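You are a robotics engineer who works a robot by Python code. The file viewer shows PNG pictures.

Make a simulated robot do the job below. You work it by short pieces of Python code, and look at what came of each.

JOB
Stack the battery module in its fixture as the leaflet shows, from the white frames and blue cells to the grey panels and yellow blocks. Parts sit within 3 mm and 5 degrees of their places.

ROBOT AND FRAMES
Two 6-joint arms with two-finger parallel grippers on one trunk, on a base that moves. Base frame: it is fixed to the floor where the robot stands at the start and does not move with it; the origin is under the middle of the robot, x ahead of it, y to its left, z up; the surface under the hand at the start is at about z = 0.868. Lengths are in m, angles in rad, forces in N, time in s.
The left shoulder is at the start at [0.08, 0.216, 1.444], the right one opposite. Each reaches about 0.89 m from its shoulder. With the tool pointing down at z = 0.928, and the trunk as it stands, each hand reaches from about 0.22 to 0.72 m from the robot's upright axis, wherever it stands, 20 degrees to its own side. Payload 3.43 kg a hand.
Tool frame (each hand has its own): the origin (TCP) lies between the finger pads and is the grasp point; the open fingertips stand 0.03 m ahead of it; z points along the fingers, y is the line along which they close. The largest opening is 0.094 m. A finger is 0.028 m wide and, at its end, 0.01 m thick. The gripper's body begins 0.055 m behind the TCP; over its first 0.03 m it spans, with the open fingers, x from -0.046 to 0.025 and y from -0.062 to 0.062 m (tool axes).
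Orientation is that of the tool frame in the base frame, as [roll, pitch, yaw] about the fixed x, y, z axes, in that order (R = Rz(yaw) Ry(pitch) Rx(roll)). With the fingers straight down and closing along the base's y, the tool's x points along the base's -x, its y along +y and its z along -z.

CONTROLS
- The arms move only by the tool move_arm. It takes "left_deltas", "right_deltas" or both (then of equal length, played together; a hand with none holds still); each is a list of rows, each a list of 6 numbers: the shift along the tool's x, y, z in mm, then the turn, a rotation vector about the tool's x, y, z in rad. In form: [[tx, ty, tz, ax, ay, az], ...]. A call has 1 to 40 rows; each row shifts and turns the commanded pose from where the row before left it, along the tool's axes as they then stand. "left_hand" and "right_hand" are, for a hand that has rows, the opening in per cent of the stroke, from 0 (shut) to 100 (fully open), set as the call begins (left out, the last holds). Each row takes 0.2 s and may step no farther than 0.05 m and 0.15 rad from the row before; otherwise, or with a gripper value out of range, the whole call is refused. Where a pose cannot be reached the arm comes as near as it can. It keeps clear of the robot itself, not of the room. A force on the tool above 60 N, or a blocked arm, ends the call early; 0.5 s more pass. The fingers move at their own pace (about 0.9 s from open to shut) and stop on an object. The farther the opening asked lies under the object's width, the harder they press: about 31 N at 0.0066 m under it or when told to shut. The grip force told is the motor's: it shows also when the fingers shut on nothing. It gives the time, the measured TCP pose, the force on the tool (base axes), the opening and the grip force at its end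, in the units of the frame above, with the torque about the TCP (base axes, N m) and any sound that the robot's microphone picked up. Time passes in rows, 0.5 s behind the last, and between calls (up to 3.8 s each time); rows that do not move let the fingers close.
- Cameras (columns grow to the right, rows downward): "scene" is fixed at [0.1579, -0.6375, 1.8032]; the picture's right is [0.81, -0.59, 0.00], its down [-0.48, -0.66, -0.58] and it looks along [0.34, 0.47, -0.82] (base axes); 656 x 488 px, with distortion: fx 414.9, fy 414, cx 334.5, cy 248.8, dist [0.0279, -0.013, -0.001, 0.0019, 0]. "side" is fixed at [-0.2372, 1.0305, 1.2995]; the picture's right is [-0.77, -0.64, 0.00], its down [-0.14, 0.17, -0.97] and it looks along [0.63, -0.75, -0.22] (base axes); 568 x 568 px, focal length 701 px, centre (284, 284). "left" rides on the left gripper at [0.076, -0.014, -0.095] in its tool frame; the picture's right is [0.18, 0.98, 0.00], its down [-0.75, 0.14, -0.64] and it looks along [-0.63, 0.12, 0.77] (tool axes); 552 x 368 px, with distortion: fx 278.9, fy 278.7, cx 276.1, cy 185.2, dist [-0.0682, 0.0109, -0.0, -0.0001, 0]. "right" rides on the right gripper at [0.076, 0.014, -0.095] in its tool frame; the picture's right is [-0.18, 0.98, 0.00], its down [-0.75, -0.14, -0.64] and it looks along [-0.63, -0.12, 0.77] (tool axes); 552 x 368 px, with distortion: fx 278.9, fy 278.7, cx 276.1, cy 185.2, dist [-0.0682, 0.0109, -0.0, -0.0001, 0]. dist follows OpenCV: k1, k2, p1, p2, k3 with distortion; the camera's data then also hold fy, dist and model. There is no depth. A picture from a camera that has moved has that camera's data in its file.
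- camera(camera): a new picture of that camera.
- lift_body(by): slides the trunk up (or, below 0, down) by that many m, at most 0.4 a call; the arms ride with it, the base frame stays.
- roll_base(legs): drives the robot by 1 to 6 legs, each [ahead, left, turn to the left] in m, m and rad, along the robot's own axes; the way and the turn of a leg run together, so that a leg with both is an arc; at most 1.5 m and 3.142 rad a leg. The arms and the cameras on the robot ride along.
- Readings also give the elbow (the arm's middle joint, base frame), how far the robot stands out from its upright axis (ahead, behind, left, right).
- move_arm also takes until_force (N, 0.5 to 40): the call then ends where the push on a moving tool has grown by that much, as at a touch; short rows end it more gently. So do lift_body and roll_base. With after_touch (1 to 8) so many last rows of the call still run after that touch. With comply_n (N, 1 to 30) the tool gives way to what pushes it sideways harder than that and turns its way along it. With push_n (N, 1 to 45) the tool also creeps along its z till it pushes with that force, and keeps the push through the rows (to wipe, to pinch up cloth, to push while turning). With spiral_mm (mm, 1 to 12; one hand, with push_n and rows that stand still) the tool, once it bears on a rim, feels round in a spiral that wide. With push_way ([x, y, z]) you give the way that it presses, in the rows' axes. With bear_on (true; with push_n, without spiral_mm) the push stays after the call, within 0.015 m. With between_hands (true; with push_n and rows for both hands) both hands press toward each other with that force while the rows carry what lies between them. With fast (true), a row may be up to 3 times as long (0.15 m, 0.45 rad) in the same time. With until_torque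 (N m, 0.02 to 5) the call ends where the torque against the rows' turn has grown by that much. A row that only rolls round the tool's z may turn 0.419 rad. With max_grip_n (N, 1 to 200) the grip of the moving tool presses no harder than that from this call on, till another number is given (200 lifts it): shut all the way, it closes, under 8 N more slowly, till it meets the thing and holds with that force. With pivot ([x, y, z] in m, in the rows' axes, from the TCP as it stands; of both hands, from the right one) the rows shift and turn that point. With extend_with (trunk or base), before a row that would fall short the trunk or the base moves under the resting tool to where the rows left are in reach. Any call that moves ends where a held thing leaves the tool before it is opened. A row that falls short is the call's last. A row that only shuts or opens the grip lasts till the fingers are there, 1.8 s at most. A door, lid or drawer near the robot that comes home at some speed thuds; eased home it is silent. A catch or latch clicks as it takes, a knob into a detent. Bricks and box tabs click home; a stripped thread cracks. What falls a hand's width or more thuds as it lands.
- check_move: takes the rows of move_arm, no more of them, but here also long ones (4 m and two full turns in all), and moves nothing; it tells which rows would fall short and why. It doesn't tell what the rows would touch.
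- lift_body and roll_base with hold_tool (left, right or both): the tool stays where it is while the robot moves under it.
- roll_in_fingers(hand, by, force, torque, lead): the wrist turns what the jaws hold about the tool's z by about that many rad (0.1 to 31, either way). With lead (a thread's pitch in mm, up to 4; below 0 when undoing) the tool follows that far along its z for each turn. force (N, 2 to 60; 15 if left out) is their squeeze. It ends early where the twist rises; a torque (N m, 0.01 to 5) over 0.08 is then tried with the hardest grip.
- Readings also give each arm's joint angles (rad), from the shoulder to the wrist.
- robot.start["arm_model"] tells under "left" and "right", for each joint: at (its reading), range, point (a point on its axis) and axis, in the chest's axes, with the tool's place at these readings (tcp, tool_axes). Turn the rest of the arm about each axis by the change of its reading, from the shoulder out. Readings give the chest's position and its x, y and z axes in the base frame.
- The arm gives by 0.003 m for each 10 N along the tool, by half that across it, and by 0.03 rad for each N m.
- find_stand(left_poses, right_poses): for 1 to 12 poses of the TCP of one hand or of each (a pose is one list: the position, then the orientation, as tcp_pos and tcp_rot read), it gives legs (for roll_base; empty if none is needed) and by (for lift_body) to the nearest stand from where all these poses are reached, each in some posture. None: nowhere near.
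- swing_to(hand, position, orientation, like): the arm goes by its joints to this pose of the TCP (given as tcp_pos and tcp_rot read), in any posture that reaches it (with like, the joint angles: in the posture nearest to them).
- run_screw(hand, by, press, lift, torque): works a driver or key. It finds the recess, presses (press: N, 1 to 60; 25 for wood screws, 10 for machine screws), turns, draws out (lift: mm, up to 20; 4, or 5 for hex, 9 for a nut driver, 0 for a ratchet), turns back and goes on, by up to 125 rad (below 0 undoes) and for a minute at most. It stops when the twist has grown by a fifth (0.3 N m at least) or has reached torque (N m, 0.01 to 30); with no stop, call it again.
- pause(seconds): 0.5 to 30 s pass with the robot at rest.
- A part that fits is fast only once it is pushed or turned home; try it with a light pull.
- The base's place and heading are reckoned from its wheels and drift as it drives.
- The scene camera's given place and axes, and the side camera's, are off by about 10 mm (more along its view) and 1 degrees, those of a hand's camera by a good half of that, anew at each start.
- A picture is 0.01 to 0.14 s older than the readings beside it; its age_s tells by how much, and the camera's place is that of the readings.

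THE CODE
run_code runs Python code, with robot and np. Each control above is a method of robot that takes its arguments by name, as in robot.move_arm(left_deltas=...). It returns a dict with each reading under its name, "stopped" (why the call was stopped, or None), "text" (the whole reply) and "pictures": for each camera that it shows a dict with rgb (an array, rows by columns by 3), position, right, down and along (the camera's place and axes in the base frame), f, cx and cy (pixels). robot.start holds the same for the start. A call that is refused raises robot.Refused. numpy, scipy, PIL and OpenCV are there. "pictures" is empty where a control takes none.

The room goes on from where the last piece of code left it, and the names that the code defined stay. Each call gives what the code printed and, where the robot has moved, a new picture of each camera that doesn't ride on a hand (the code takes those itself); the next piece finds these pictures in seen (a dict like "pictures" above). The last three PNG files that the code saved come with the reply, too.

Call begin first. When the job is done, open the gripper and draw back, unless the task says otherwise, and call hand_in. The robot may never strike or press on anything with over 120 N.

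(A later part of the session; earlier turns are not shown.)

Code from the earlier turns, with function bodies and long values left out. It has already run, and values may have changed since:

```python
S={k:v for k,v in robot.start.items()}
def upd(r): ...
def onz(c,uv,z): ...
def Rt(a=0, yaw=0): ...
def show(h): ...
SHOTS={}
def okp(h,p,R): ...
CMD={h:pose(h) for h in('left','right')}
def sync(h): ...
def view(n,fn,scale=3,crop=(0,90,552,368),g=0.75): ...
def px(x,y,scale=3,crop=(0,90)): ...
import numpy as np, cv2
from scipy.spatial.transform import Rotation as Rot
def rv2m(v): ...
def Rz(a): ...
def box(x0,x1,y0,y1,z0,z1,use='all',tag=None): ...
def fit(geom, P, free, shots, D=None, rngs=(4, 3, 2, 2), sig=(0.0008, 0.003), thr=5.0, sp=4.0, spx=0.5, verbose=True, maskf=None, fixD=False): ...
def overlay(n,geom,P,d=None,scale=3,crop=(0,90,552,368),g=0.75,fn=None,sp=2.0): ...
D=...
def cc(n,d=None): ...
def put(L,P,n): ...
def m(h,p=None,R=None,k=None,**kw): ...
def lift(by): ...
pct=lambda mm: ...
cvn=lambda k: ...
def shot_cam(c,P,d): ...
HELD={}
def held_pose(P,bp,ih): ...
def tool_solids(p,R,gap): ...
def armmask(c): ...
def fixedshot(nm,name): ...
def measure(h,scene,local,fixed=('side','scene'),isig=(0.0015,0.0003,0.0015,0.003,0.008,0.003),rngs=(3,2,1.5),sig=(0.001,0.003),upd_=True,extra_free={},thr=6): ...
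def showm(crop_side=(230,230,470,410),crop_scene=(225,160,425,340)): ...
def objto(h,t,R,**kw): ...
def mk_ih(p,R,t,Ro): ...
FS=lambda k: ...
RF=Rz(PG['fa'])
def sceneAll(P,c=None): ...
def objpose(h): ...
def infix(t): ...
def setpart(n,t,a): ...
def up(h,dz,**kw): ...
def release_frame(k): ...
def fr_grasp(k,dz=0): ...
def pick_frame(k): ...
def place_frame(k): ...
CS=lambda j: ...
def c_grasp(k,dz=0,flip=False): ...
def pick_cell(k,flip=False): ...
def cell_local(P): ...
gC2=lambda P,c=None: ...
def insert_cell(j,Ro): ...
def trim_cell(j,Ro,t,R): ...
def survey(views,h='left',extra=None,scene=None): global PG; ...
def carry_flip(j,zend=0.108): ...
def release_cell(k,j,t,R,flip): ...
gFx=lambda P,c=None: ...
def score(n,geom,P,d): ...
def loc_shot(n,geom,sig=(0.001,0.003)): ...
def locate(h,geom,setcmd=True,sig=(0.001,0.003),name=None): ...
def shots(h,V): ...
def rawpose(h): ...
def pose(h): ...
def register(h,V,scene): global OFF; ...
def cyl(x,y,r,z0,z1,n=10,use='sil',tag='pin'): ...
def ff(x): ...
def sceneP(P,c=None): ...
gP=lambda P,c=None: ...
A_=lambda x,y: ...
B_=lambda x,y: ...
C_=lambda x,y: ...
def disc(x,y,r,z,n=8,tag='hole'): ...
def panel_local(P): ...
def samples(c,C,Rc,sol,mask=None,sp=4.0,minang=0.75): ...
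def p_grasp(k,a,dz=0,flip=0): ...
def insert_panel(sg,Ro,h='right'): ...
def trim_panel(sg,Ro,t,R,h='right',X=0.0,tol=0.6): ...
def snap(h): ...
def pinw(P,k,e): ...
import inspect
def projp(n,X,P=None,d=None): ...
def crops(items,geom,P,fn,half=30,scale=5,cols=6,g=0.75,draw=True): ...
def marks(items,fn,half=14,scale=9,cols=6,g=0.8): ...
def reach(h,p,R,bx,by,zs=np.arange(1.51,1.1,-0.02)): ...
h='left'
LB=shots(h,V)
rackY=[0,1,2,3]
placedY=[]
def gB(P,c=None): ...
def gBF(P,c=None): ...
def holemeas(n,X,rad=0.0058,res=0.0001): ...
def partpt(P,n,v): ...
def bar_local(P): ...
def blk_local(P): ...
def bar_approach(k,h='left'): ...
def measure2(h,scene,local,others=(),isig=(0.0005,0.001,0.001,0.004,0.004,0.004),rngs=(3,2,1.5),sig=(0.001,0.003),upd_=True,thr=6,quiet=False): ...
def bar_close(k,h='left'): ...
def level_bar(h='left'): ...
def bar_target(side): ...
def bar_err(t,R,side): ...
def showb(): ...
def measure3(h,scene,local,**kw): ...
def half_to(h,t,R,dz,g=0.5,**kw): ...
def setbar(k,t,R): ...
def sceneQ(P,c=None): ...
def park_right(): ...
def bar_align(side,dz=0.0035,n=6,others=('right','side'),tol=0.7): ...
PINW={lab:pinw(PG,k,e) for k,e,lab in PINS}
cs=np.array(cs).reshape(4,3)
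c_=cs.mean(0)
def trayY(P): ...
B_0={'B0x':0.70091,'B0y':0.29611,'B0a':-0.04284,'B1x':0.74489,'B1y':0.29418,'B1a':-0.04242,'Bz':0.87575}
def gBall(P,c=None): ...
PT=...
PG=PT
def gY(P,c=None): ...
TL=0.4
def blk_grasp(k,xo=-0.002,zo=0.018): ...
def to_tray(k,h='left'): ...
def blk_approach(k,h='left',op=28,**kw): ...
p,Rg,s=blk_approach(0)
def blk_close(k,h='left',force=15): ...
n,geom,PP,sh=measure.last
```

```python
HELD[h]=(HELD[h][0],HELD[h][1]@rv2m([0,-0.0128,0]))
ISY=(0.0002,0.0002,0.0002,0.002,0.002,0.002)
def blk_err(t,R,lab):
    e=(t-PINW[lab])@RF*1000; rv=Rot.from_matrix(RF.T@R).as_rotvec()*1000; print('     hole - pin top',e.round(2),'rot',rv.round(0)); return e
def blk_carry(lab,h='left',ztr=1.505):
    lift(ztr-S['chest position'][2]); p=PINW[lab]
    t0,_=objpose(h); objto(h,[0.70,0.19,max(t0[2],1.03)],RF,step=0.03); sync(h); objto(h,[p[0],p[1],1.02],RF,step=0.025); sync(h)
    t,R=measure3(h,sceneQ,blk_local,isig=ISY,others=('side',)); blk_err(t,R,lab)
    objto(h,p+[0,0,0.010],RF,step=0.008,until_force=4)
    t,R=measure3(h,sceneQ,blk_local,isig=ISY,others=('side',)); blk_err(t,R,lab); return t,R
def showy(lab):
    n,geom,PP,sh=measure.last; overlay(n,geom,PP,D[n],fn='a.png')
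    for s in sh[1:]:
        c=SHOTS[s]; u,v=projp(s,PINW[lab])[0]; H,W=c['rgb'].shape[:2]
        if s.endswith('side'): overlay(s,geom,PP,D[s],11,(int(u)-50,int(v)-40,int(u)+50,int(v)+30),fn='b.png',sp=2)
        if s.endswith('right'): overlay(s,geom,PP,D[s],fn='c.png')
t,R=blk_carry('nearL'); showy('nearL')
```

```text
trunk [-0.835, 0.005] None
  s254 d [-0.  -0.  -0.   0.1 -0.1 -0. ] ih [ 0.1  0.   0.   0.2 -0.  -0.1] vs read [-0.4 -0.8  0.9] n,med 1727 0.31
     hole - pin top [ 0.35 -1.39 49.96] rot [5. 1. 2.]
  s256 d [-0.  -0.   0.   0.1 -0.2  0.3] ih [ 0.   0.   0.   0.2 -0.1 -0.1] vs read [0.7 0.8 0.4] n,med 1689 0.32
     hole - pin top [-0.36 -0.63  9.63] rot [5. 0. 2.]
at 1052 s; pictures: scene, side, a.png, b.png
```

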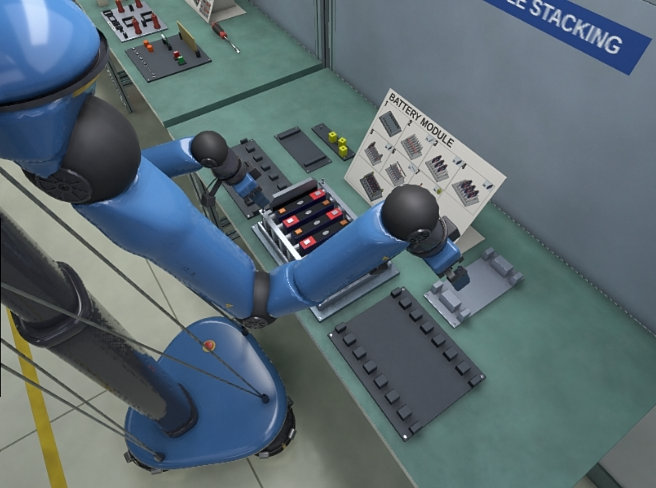

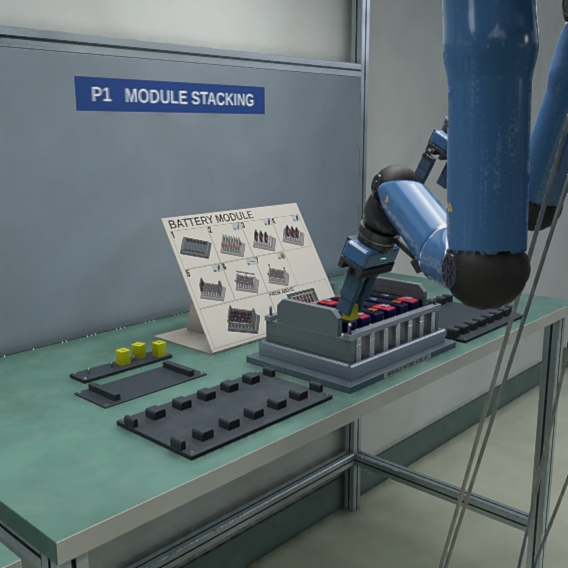

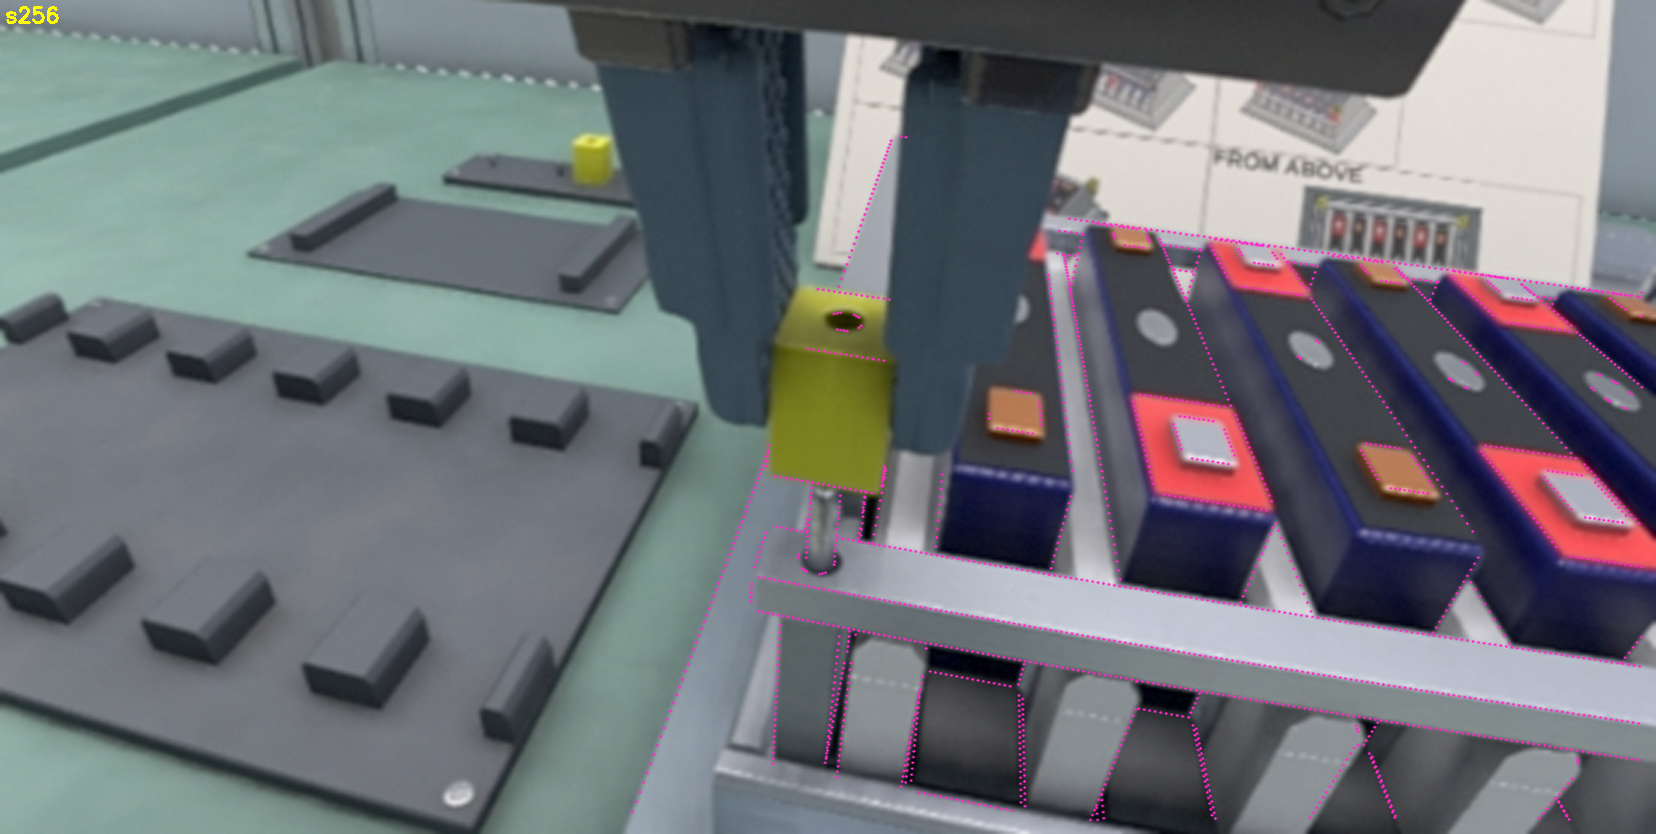

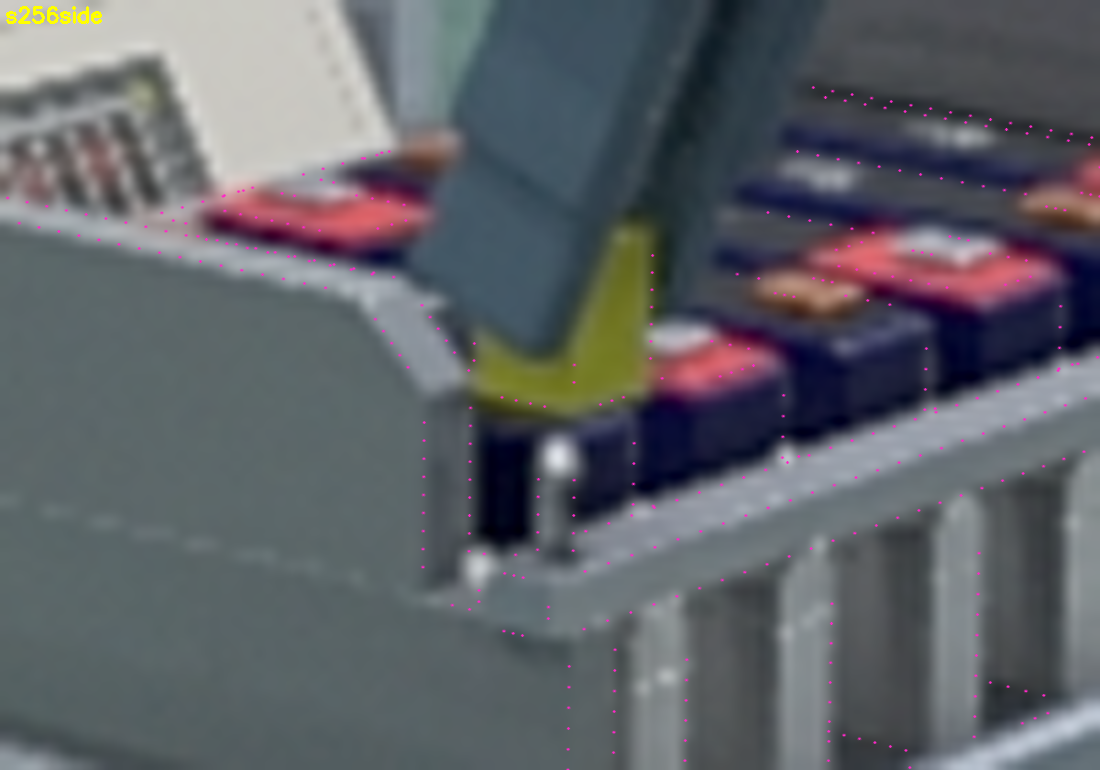

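```python
def blk_align(lab,dz=0.003,n=6,others=('side',),tol=0.55):
    p=PINW[lab]
    for i in range(n):
        t0,_=objpose(h); half_to(h,p,RF,p[2]+dz-t0[2],g=0.8 if i==0 else 0.6,step=0.004,hold=3)
        t,R=measure3(h,sceneQ,blk_local,isig=ISY,others=others); e=blk_err(t,R,lab)
        if np.hypot(e[0],e[1])<tol: break
    return t,R
def blk_down(lab,dz,f=3,others=('side',),g=0.4):
    r=half_to(h,PINW[lab],RF,dz,g=g,step=0.002,until_force=f); show(h)
    t,R=measure3(h,sceneQ,blk_local,isig=(0.0005,0.0002,0.0005,0.003,0.02,0.003),others=others); e=blk_err(t,R,lab); return t,R,r['stopped']
t,R=blk_align('nearL'); t,R,st=blk_down('nearL',-0.009); showy('nearL')
```

```text
s258 d [ 0.   0.1 -0.1 -0.5 -0.2 -0.2] ih [-0.  -0.   0.   0.2 -0.1 -0.1] vs read [-1.  -1.8  0.2] n,med 1644 0.31
     hole - pin top [ 0.46 -0.17  3.5 ] rot [-6. -3.  2.]
STOPPED: stopped in row 5 (left hand): the force on the tool changed by as much as was asked; the commanded pose now lies on the row's line, as far along as the tool got
left p [0.433  0.0616 1.0122] rv(deg) [ -0.97 -22.91  -2.21] F [-0.8, -1.5, -0.7] T [-0.05, 0.0, 0.06] gap 0.0196 gf 15.9 t 1054.3
   prelocate shift [ 0.7 -1.5 -0.3]
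  s260 d [-0.  -0.  -0.   0.  -0.3  0. ] ih [ 0.1  0.   0.   0.3 -5.5 -0.1] vs read [ 0.7 -1.5 -0.3] n,med 1620 0.32
     hole - pin top [ 0.42  0.49 -1.42] rot [-7. -7.  1.]
at 1054 s; pictures: scene, side, a.png, b.png
```

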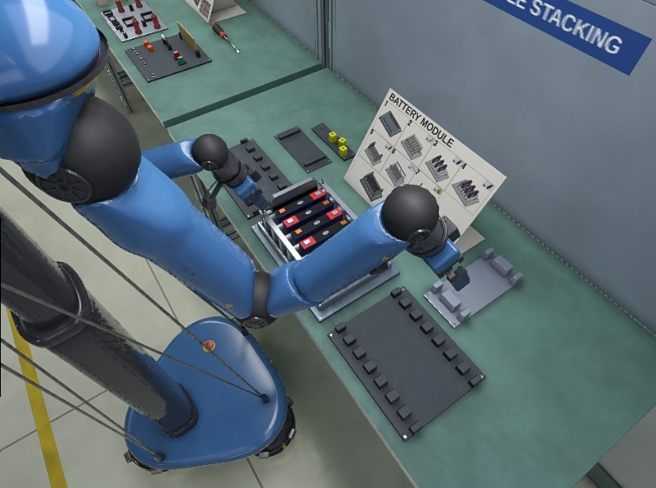

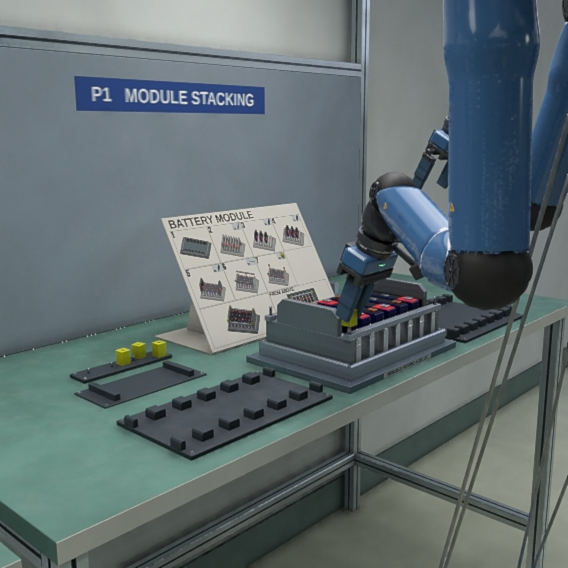

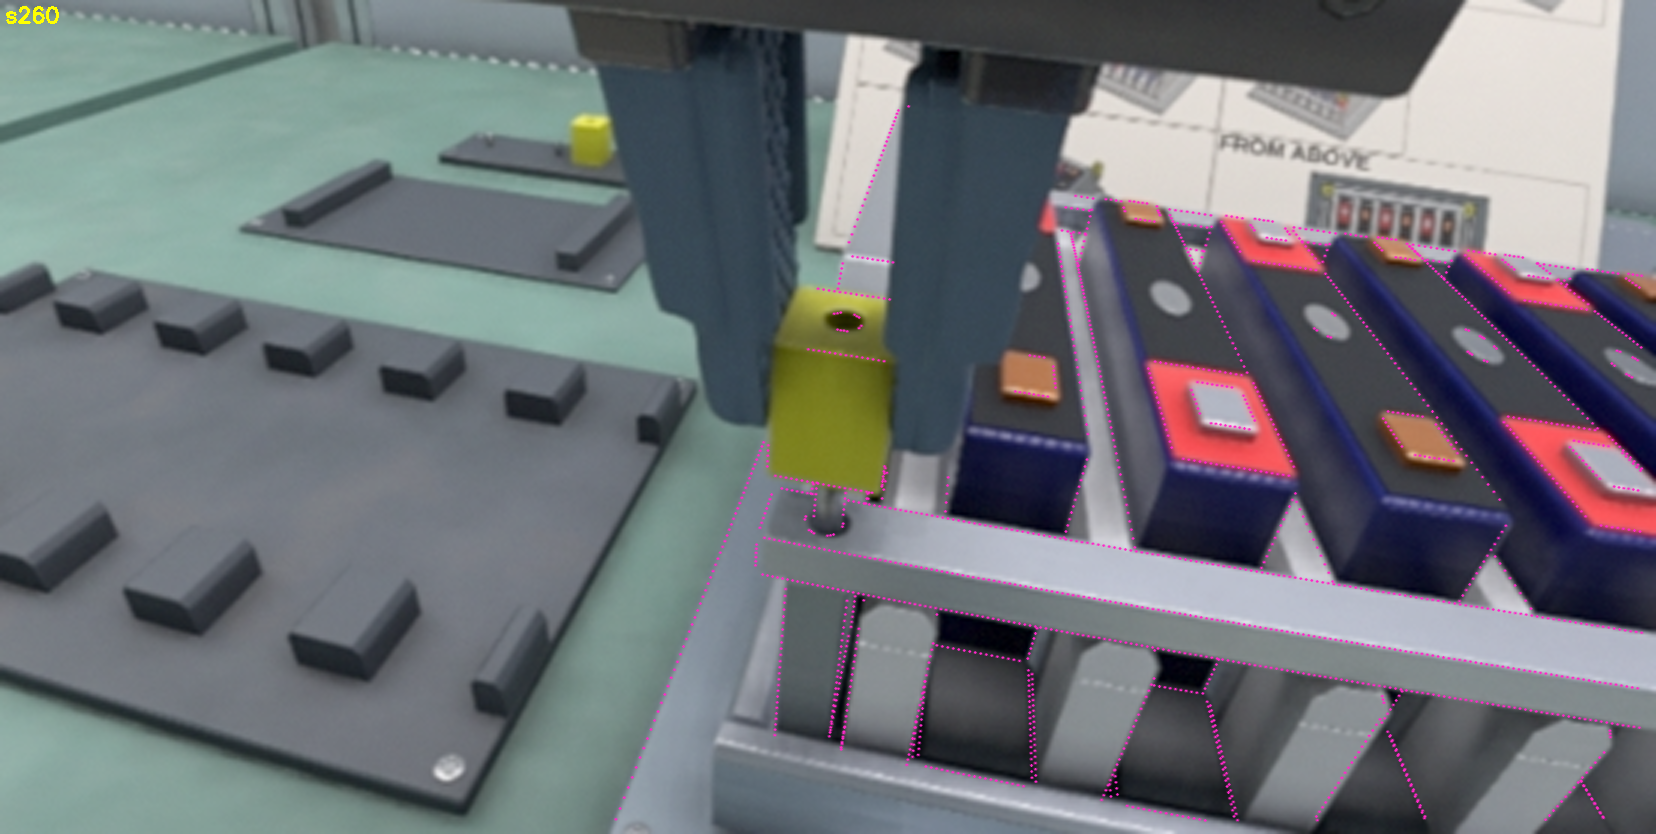

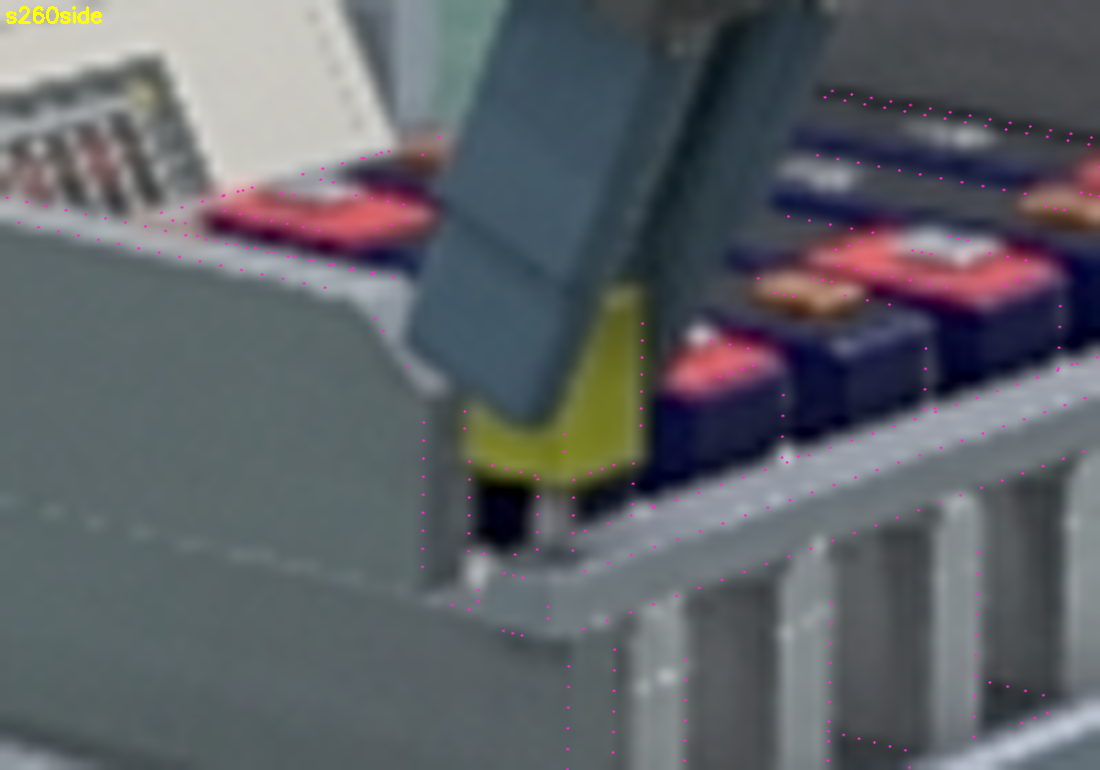

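```python
objto(h,np.r_[PINW['nearL'][:2]+RF[:2,:2]@[-0.0001,-0.0002],objpose(h)[0][2]],R,step=0.001); show(h)
t,R,st=blk_down('nearL',-0.008,f=6,g=0.0)
```

```text
left p [0.4338 0.0593 1.012 ] rv(deg) [ -1.08 -23.08  -2.24] F [1.8, 0.6, -0.7] T [-0.03, 0.0, 0.01] gap 0.0196 gf 16.2 t 1054.9
left p [0.4334 0.0588 1.0046] rv(deg) [ -1.03 -23.02  -2.23] F [-0.5, 0.8, -0.7] T [0.07, 0.01, 0.0] gap 0.0196 gf 15.9 t 1056.9
  s262 d [-0.  -0.   0.   0.1 -0.2  0.4] ih [-0.2  0.   0.  -0.1 -3.   0. ] vs read [-0.5  0.1 -0.1] n,med 1584 0.33
     hole - pin top [-0.42 -0.64 -8.79] rot [ -5. -11.   3.]
at 1057 s; pictures: scene, side
```

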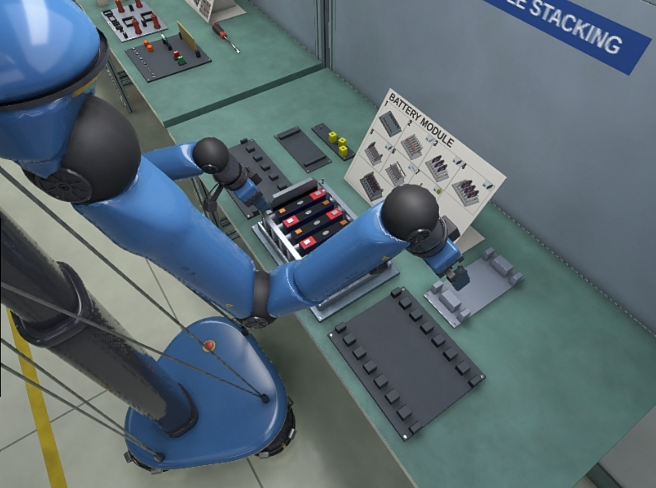

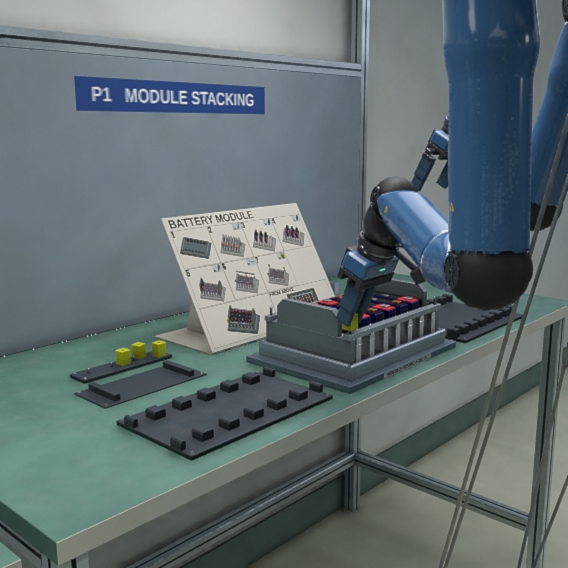

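```python
t,R,st=blk_down('nearL',-0.012,f=6,g=0.4); print('gap to bar',(t[2]-(PG['B0z']+PG['Bh']))*1000); showy('nearL')
```

```text
>> heard: snap
STOPPED: stopped in row 8 (left hand): the force on the tool changed by as much as was asked; the commanded pose now lies on the row's line, as far along as the tool got
left p [0.435  0.0592 0.9965] rv(deg) [ -0.83 -22.68  -2.89] F [1.2, -0.4, 1.1] T [0.01, -0.08, 0.01] gap 0.0196 gf 15.5 t 1059.0
   prelocate shift [-1.6  0.4  0.3]
  s264 d [-0.  -0.   0.   0.4 -0.   0.2] ih [ 0.1 -0.   0.3  0.2 -6.4  0.1] vs read [-1.6  0.3  0.4] n,med 1537 0.31
     hole - pin top [ -0.03   0.13 -16.17] rot [  0. -15.  -7.]
gap to bar 2.0035960064235248
at 1059 s; pictures: scene, side, a.png, b.png
```

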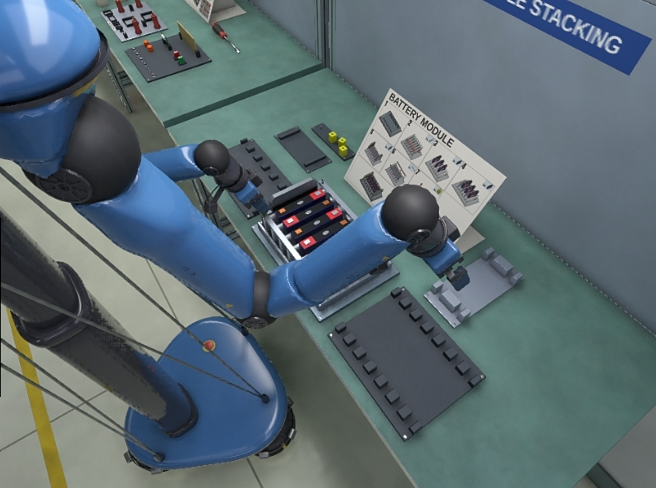

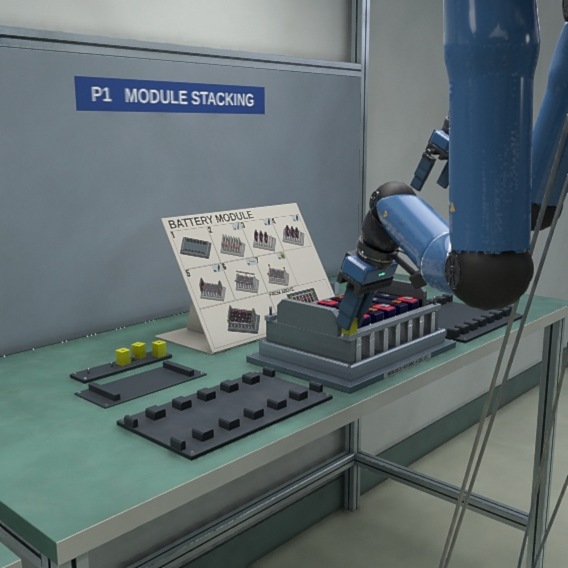

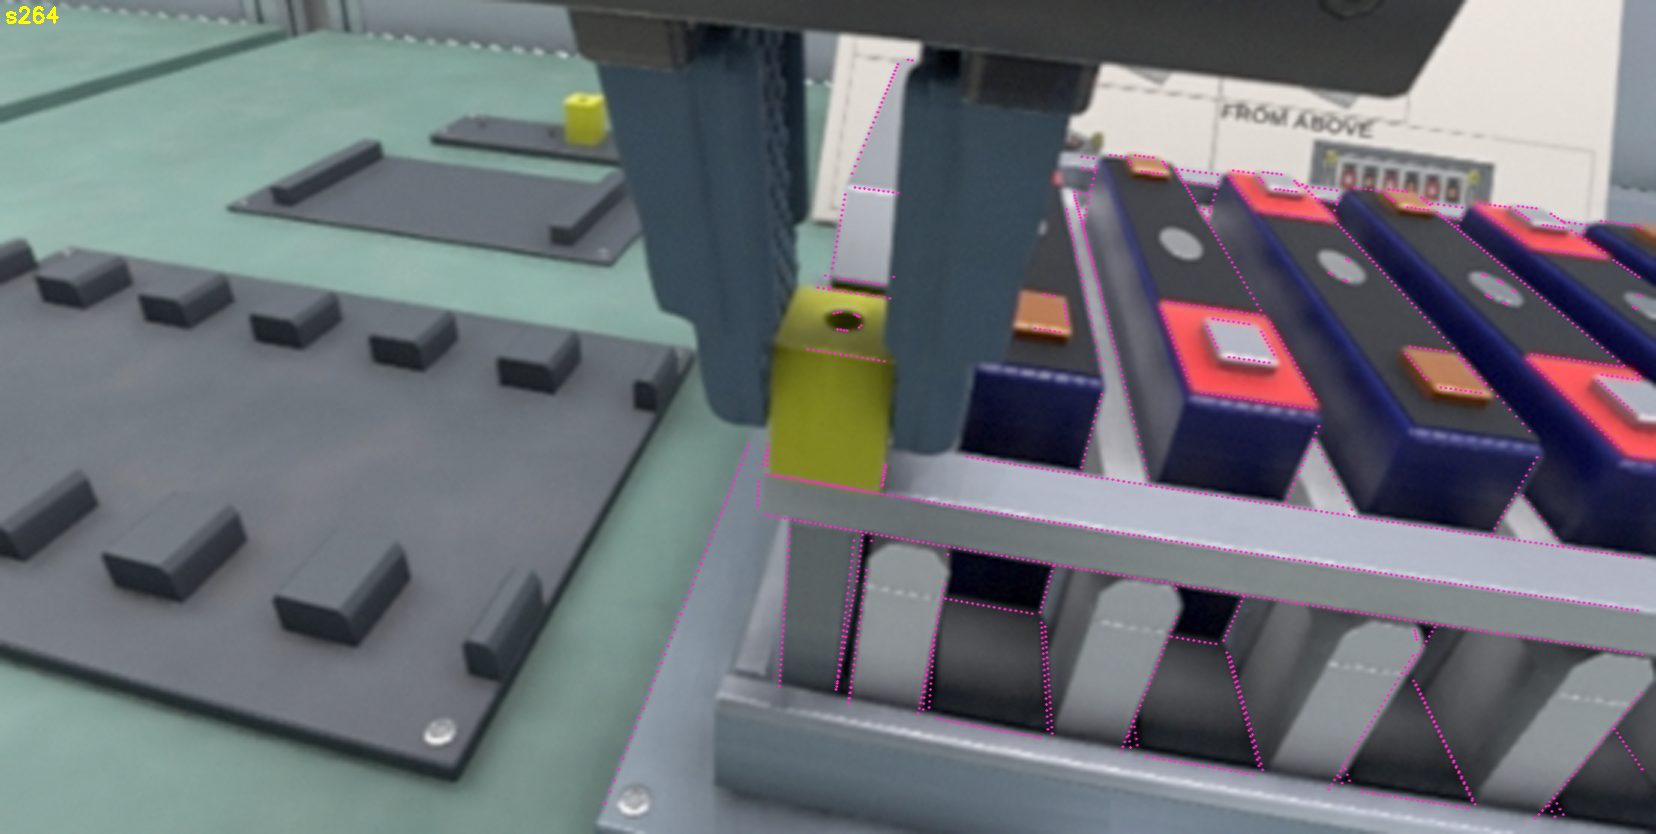

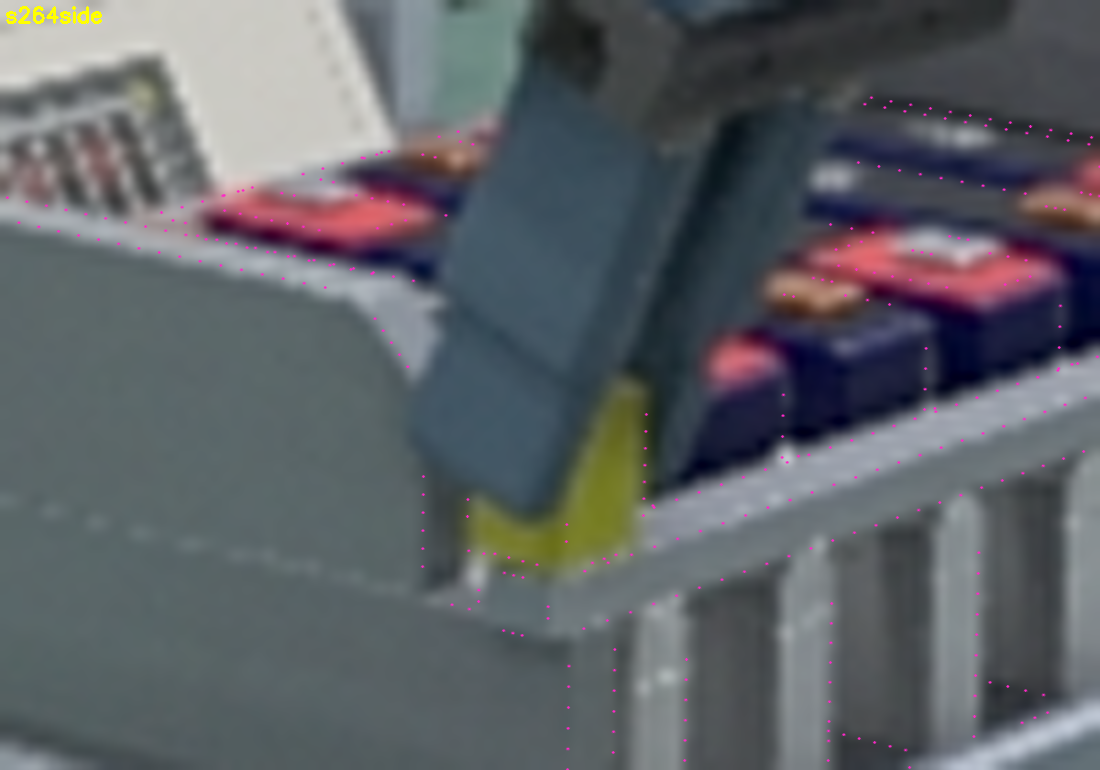

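```python
def fmean(h):
    r=upd(robot.pause(seconds=0.8)); return np.array(r[h+'_mean force'])
print(fmean(h))
r=m(h,CMD[h][0]+[0,0,-0.005],step=0.001,until_force=12); show(h); print(r['text'][-500:])
t,R=measure3(h,sceneQ,blk_local,isig=(0.0005,0.0002,0.0005,0.003,0.01,0.003),others=('side',)); blk_err(t,R,'nearL'); print('gap to bar',(t[2]-(PG['B0z']+PG['Bh']))*1000); print(fmean(h))
```

```text
[ 0.95 -0.88  1.2 ]
STOPPED: stopped in row 9 (left hand): the force on the tool changed by as much as was asked; the commanded pose now lies on the row's line, as far along as the tool got
left p [0.4347 0.0591 0.9964] rv(deg) [ -0.71 -22.91  -2.81] F [0.8, -0.3, 1.9] T [0.0, 0.02, 0.02] gap 0.0196 gf 15.7 t 1062.1
ow: [0.257, -0.2806, 1.1624]
left joints allow a turn about the tool's z of: [3.491, -2.269]
trunk travel left (down, up): [-0.833, 0.007]
robot x, y, heading: [0.0618, 0.0125, 0.008]
stands out: [0.512, 0.4, 0.358, 0.5]
chest position: [0.0636, 0.0108, 1.5022]
chest axes: [[1.0, 0.0078, 0.0], [-0.0078, 1.0, 0.0001], [0.0, -0.0001, 1.0]]
stopped in row 9 (left hand): the force on the tool changed by as much as was asked; the commanded pose now lies on the row's line, as far along as the tool got
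   prelocate shift [-1.5  0.3  0.5]
  s266 d [-0.  -0.   0.   0.3 -0.1  0.2] ih [-0.1 -0.   0.1  0.2 -2.6  0. ] vs read [-1.6  0.3  0.5] n,med 1533 0.3
     hole - pin top [ -0.27  -0.01 -16.01] rot [  1. -19.  -6.]
gap to bar 2.168832968475365
[-0.31 -0.28  1.01]
at 1063 s; pictures: scene, side
```

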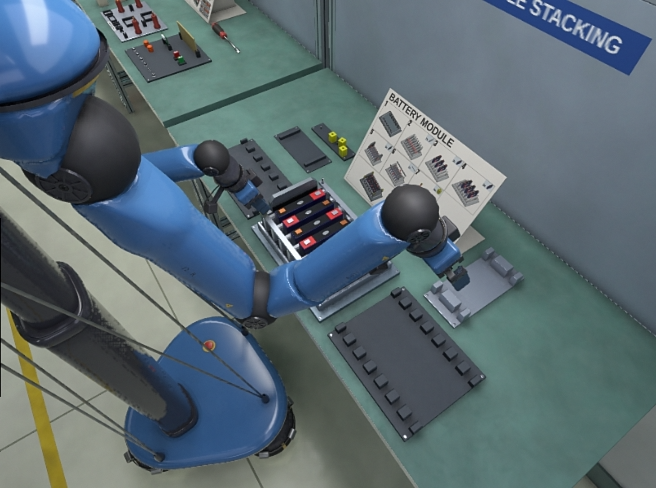

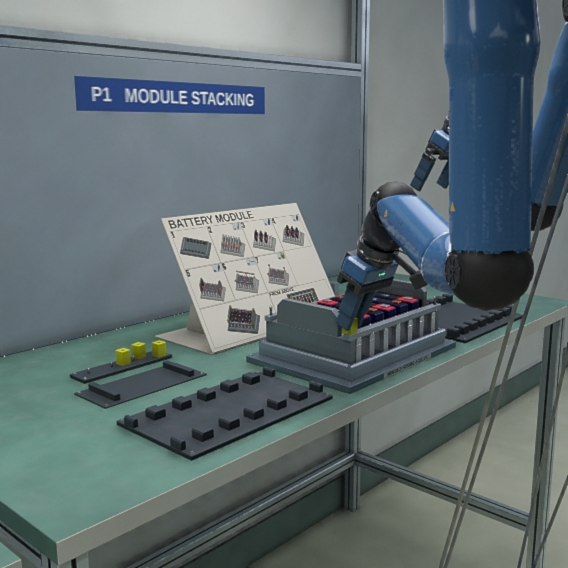

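```python
r=m(h,CMD[h][0]+[0,0,0.003],step=0.001,until_force=3.5); show(h); print(fmean(h))
t,R=measure3(h,sceneQ,blk_local,isig=(0.0005,0.0002,0.0005,0.003,0.01,0.003),others=('side',)); blk_err(t,R,'nearL')
```

```text
STOPPED: stopped in row 5 (left hand): the force on the tool changed by as much as was asked; the commanded pose now lies on the row's line, as far along as the tool got
left p [0.435  0.0591 0.9964] rv(deg) [ -0.71 -22.91  -2.81] F [-0.3, 0.5, -0.2] T [0.03, 0.03, -0.02] gap 0.0196 gf 15.7 t 1064.5
[-0.33  0.3   0.7 ]
   prelocate shift [-1.8  0.3  0.5]
  s268 d [-0.  -0.   0.   0.4 -0.   0.2] ih [ 0.  -0.   0.   0.2 -2.   0.1] vs read [-1.8  0.3  0.5] n,med 1538 0.31
     hole - pin top [ -0.22   0.02 -16.  ] rot [  2. -21.  -6.]
at 1065 s; pictures: scene, side
```

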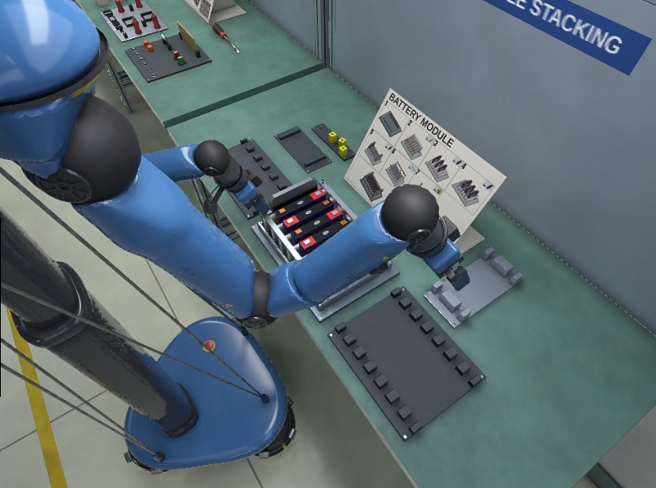

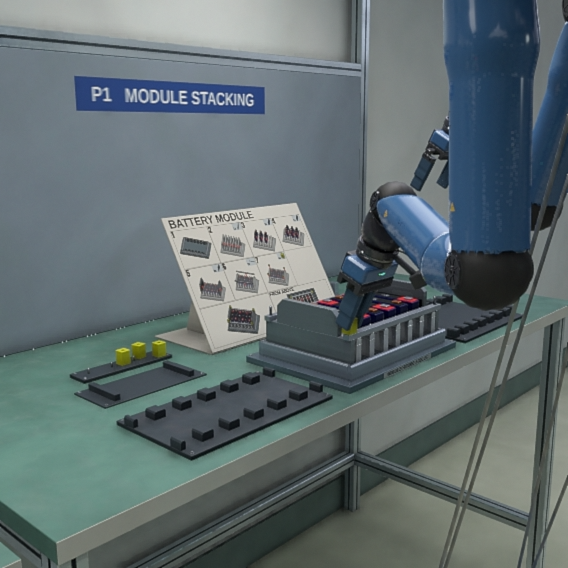

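```python
def blk_release(k,t,R,h='left'):
    m(h,grip=pct(28),hold=4); show(h); up(h,0.025,step=0.006); up(h,0.035)
    n=f'Y{k}'; PG[n+'x'],PG[n+'y'],PG[n+'z']=t; PG[n+'a']=np.arctan2(R[1,0],R[0,0]); PG[n+'r']=PG[n+'p']=0.0; placedY.append(k)
blk_release(0,t,R)
m(h,grip=100,hold=4)
V=[([0.43,0.075,1.04],0.4,0),([0.42,0.09,1.035],0.5,-0.5),([0.44,0.10,1.035],0.3,-1.57),([0.44,0.13,1.02],0.8,-1.57),([0.44,0.16,0.99],1.0,-1.57)]
print([okp(h,p,Rt(a,yw)) for p,a,yw in V])
```

```text
left p [0.4351 0.0591 0.9962] rv(deg) [ -0.71 -22.91  -2.81] F [-0.3, 0.0, 0.8] T [0.0, 0.0, 0.02] gap 0.0276 gf 0.1 t 1066.8
[(np.True_, array([1.23, 0.91, 0.36, 2.63, 0.37, 2.42])), (np.True_, array([1.43, 0.76, 0.29, 2.83, 0.63, 2.94])), (np.True_, array([1.65, 1.04, 0.48, 2.55, 0.11, 1.76])), (np.True_, array([1.7 , 1.  , 0.65, 2.04, 0.18, 1.45])), (np.True_, array([1.52, 1.04, 0.89, 1.89, 0.15, 1.24]))]
at 1072 s; pictures: scene, side
```

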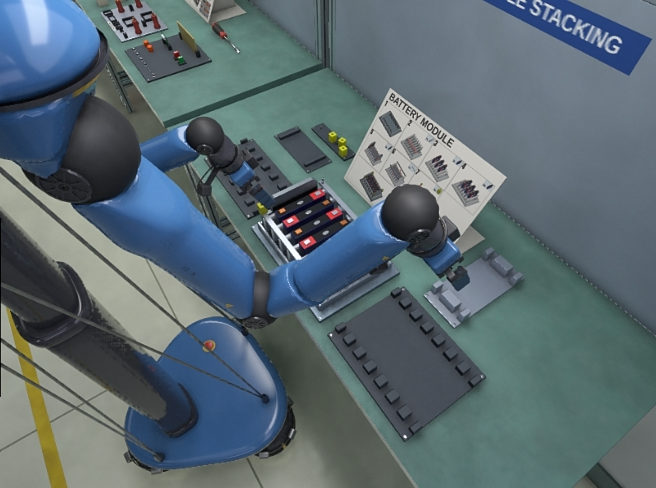

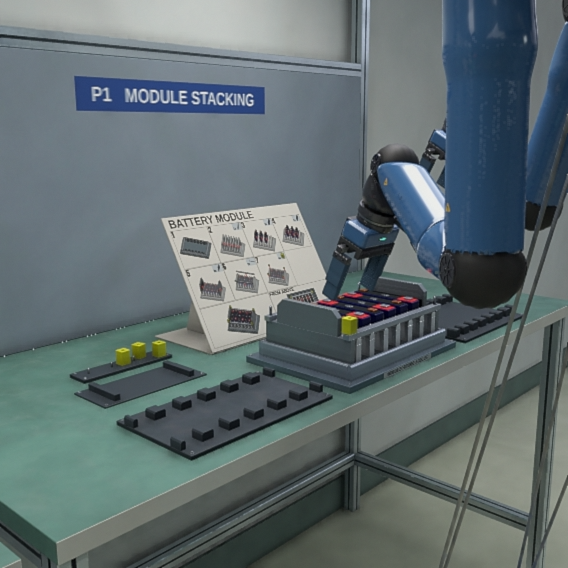

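```python
LY=shots(h,V); print(S['left_elbow'])
for n in LY:
    s,d,_=loc_shot(n,sceneQ,(0.0015,0.004)); print(n,(d*1000).round(1),round(s),fit.last[0],round(float(fit.last[1]),2))
fr={'Y0x':0.002,'Y0y':0.002,'Y0z':0.002,'Y0a':0.03,'Y0r':0.02,'Y0p':0.02,'B0z':0.001,'B0x':0.001,'B0y':0.001,'Bh':0.001,'P0x':0.001,'P0y':0.001,'P0r':0.005,'P0a':0.003,'Ps':0.001}
PT,DD=fit(sceneQ,PG,fr,LY,dict(D),rngs=(3,2,1.5,1.5),sig=(0.0015,0.004),verbose=False,sp=2.5); D.update(DD)
for k in fr: print(k,round(PG[k]*1000,2),'->',round(PT[k]*1000,2))
print('gap',(PT['Y0z']-PT['B0z']-PT['Bh'])*1000)
u,v=projp(LY[-1],PINW['nearL'])[0]; u,v=551-int(u),367-int(v)
view(LY[-1],'a.png',10,(u-60,v-40,u+60,v+60)); overlay(LY[-1],sceneQ,PT,D[LY[-1]],fn='b.png');
```

```text
[0.14, 0.2272, 1.1347]
s269 [-0.6  0.   0.8  3.  -0.1  0.2] 477 765 0.3
s270 [-1.9  0.4  1.   2.9  2.6  0.4] 521 855 0.31
s271 [-0.7  0.4  1.   2.5 -1.9  0.8] 474 824 0.35
s272 [ 0.3  0.9  0.4 -1.7 -2.3 -0. ] 285 543 0.38
s273 [  1.3   4.3  -0.3   1.1   3.5 -14.1] 161 334 0.45
Y0x 441.4 -> 441.69
Y0y 59.08 -> 59.48
Y0z 955.26 -> 954.96
Y0a -49.31 -> -50.33
Y0r 0.0 -> -1.57
Y0p 0.0 -> -0.64
B0z 943.54 -> 943.48
B0x 434.4 -> 434.55
B0y -82.07 -> -82.07
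Bh 9.55 -> 9.69
P0x 537.32 -> 537.43
P0y 54.66 -> 55.36
P0r -2.03 -> -1.47
P0a -43.79 -> -40.88
Ps 69.42 -> 69.09
gap 1.7871557506887112
at 1081 s; pictures: scene, side, a.png, b.png
```

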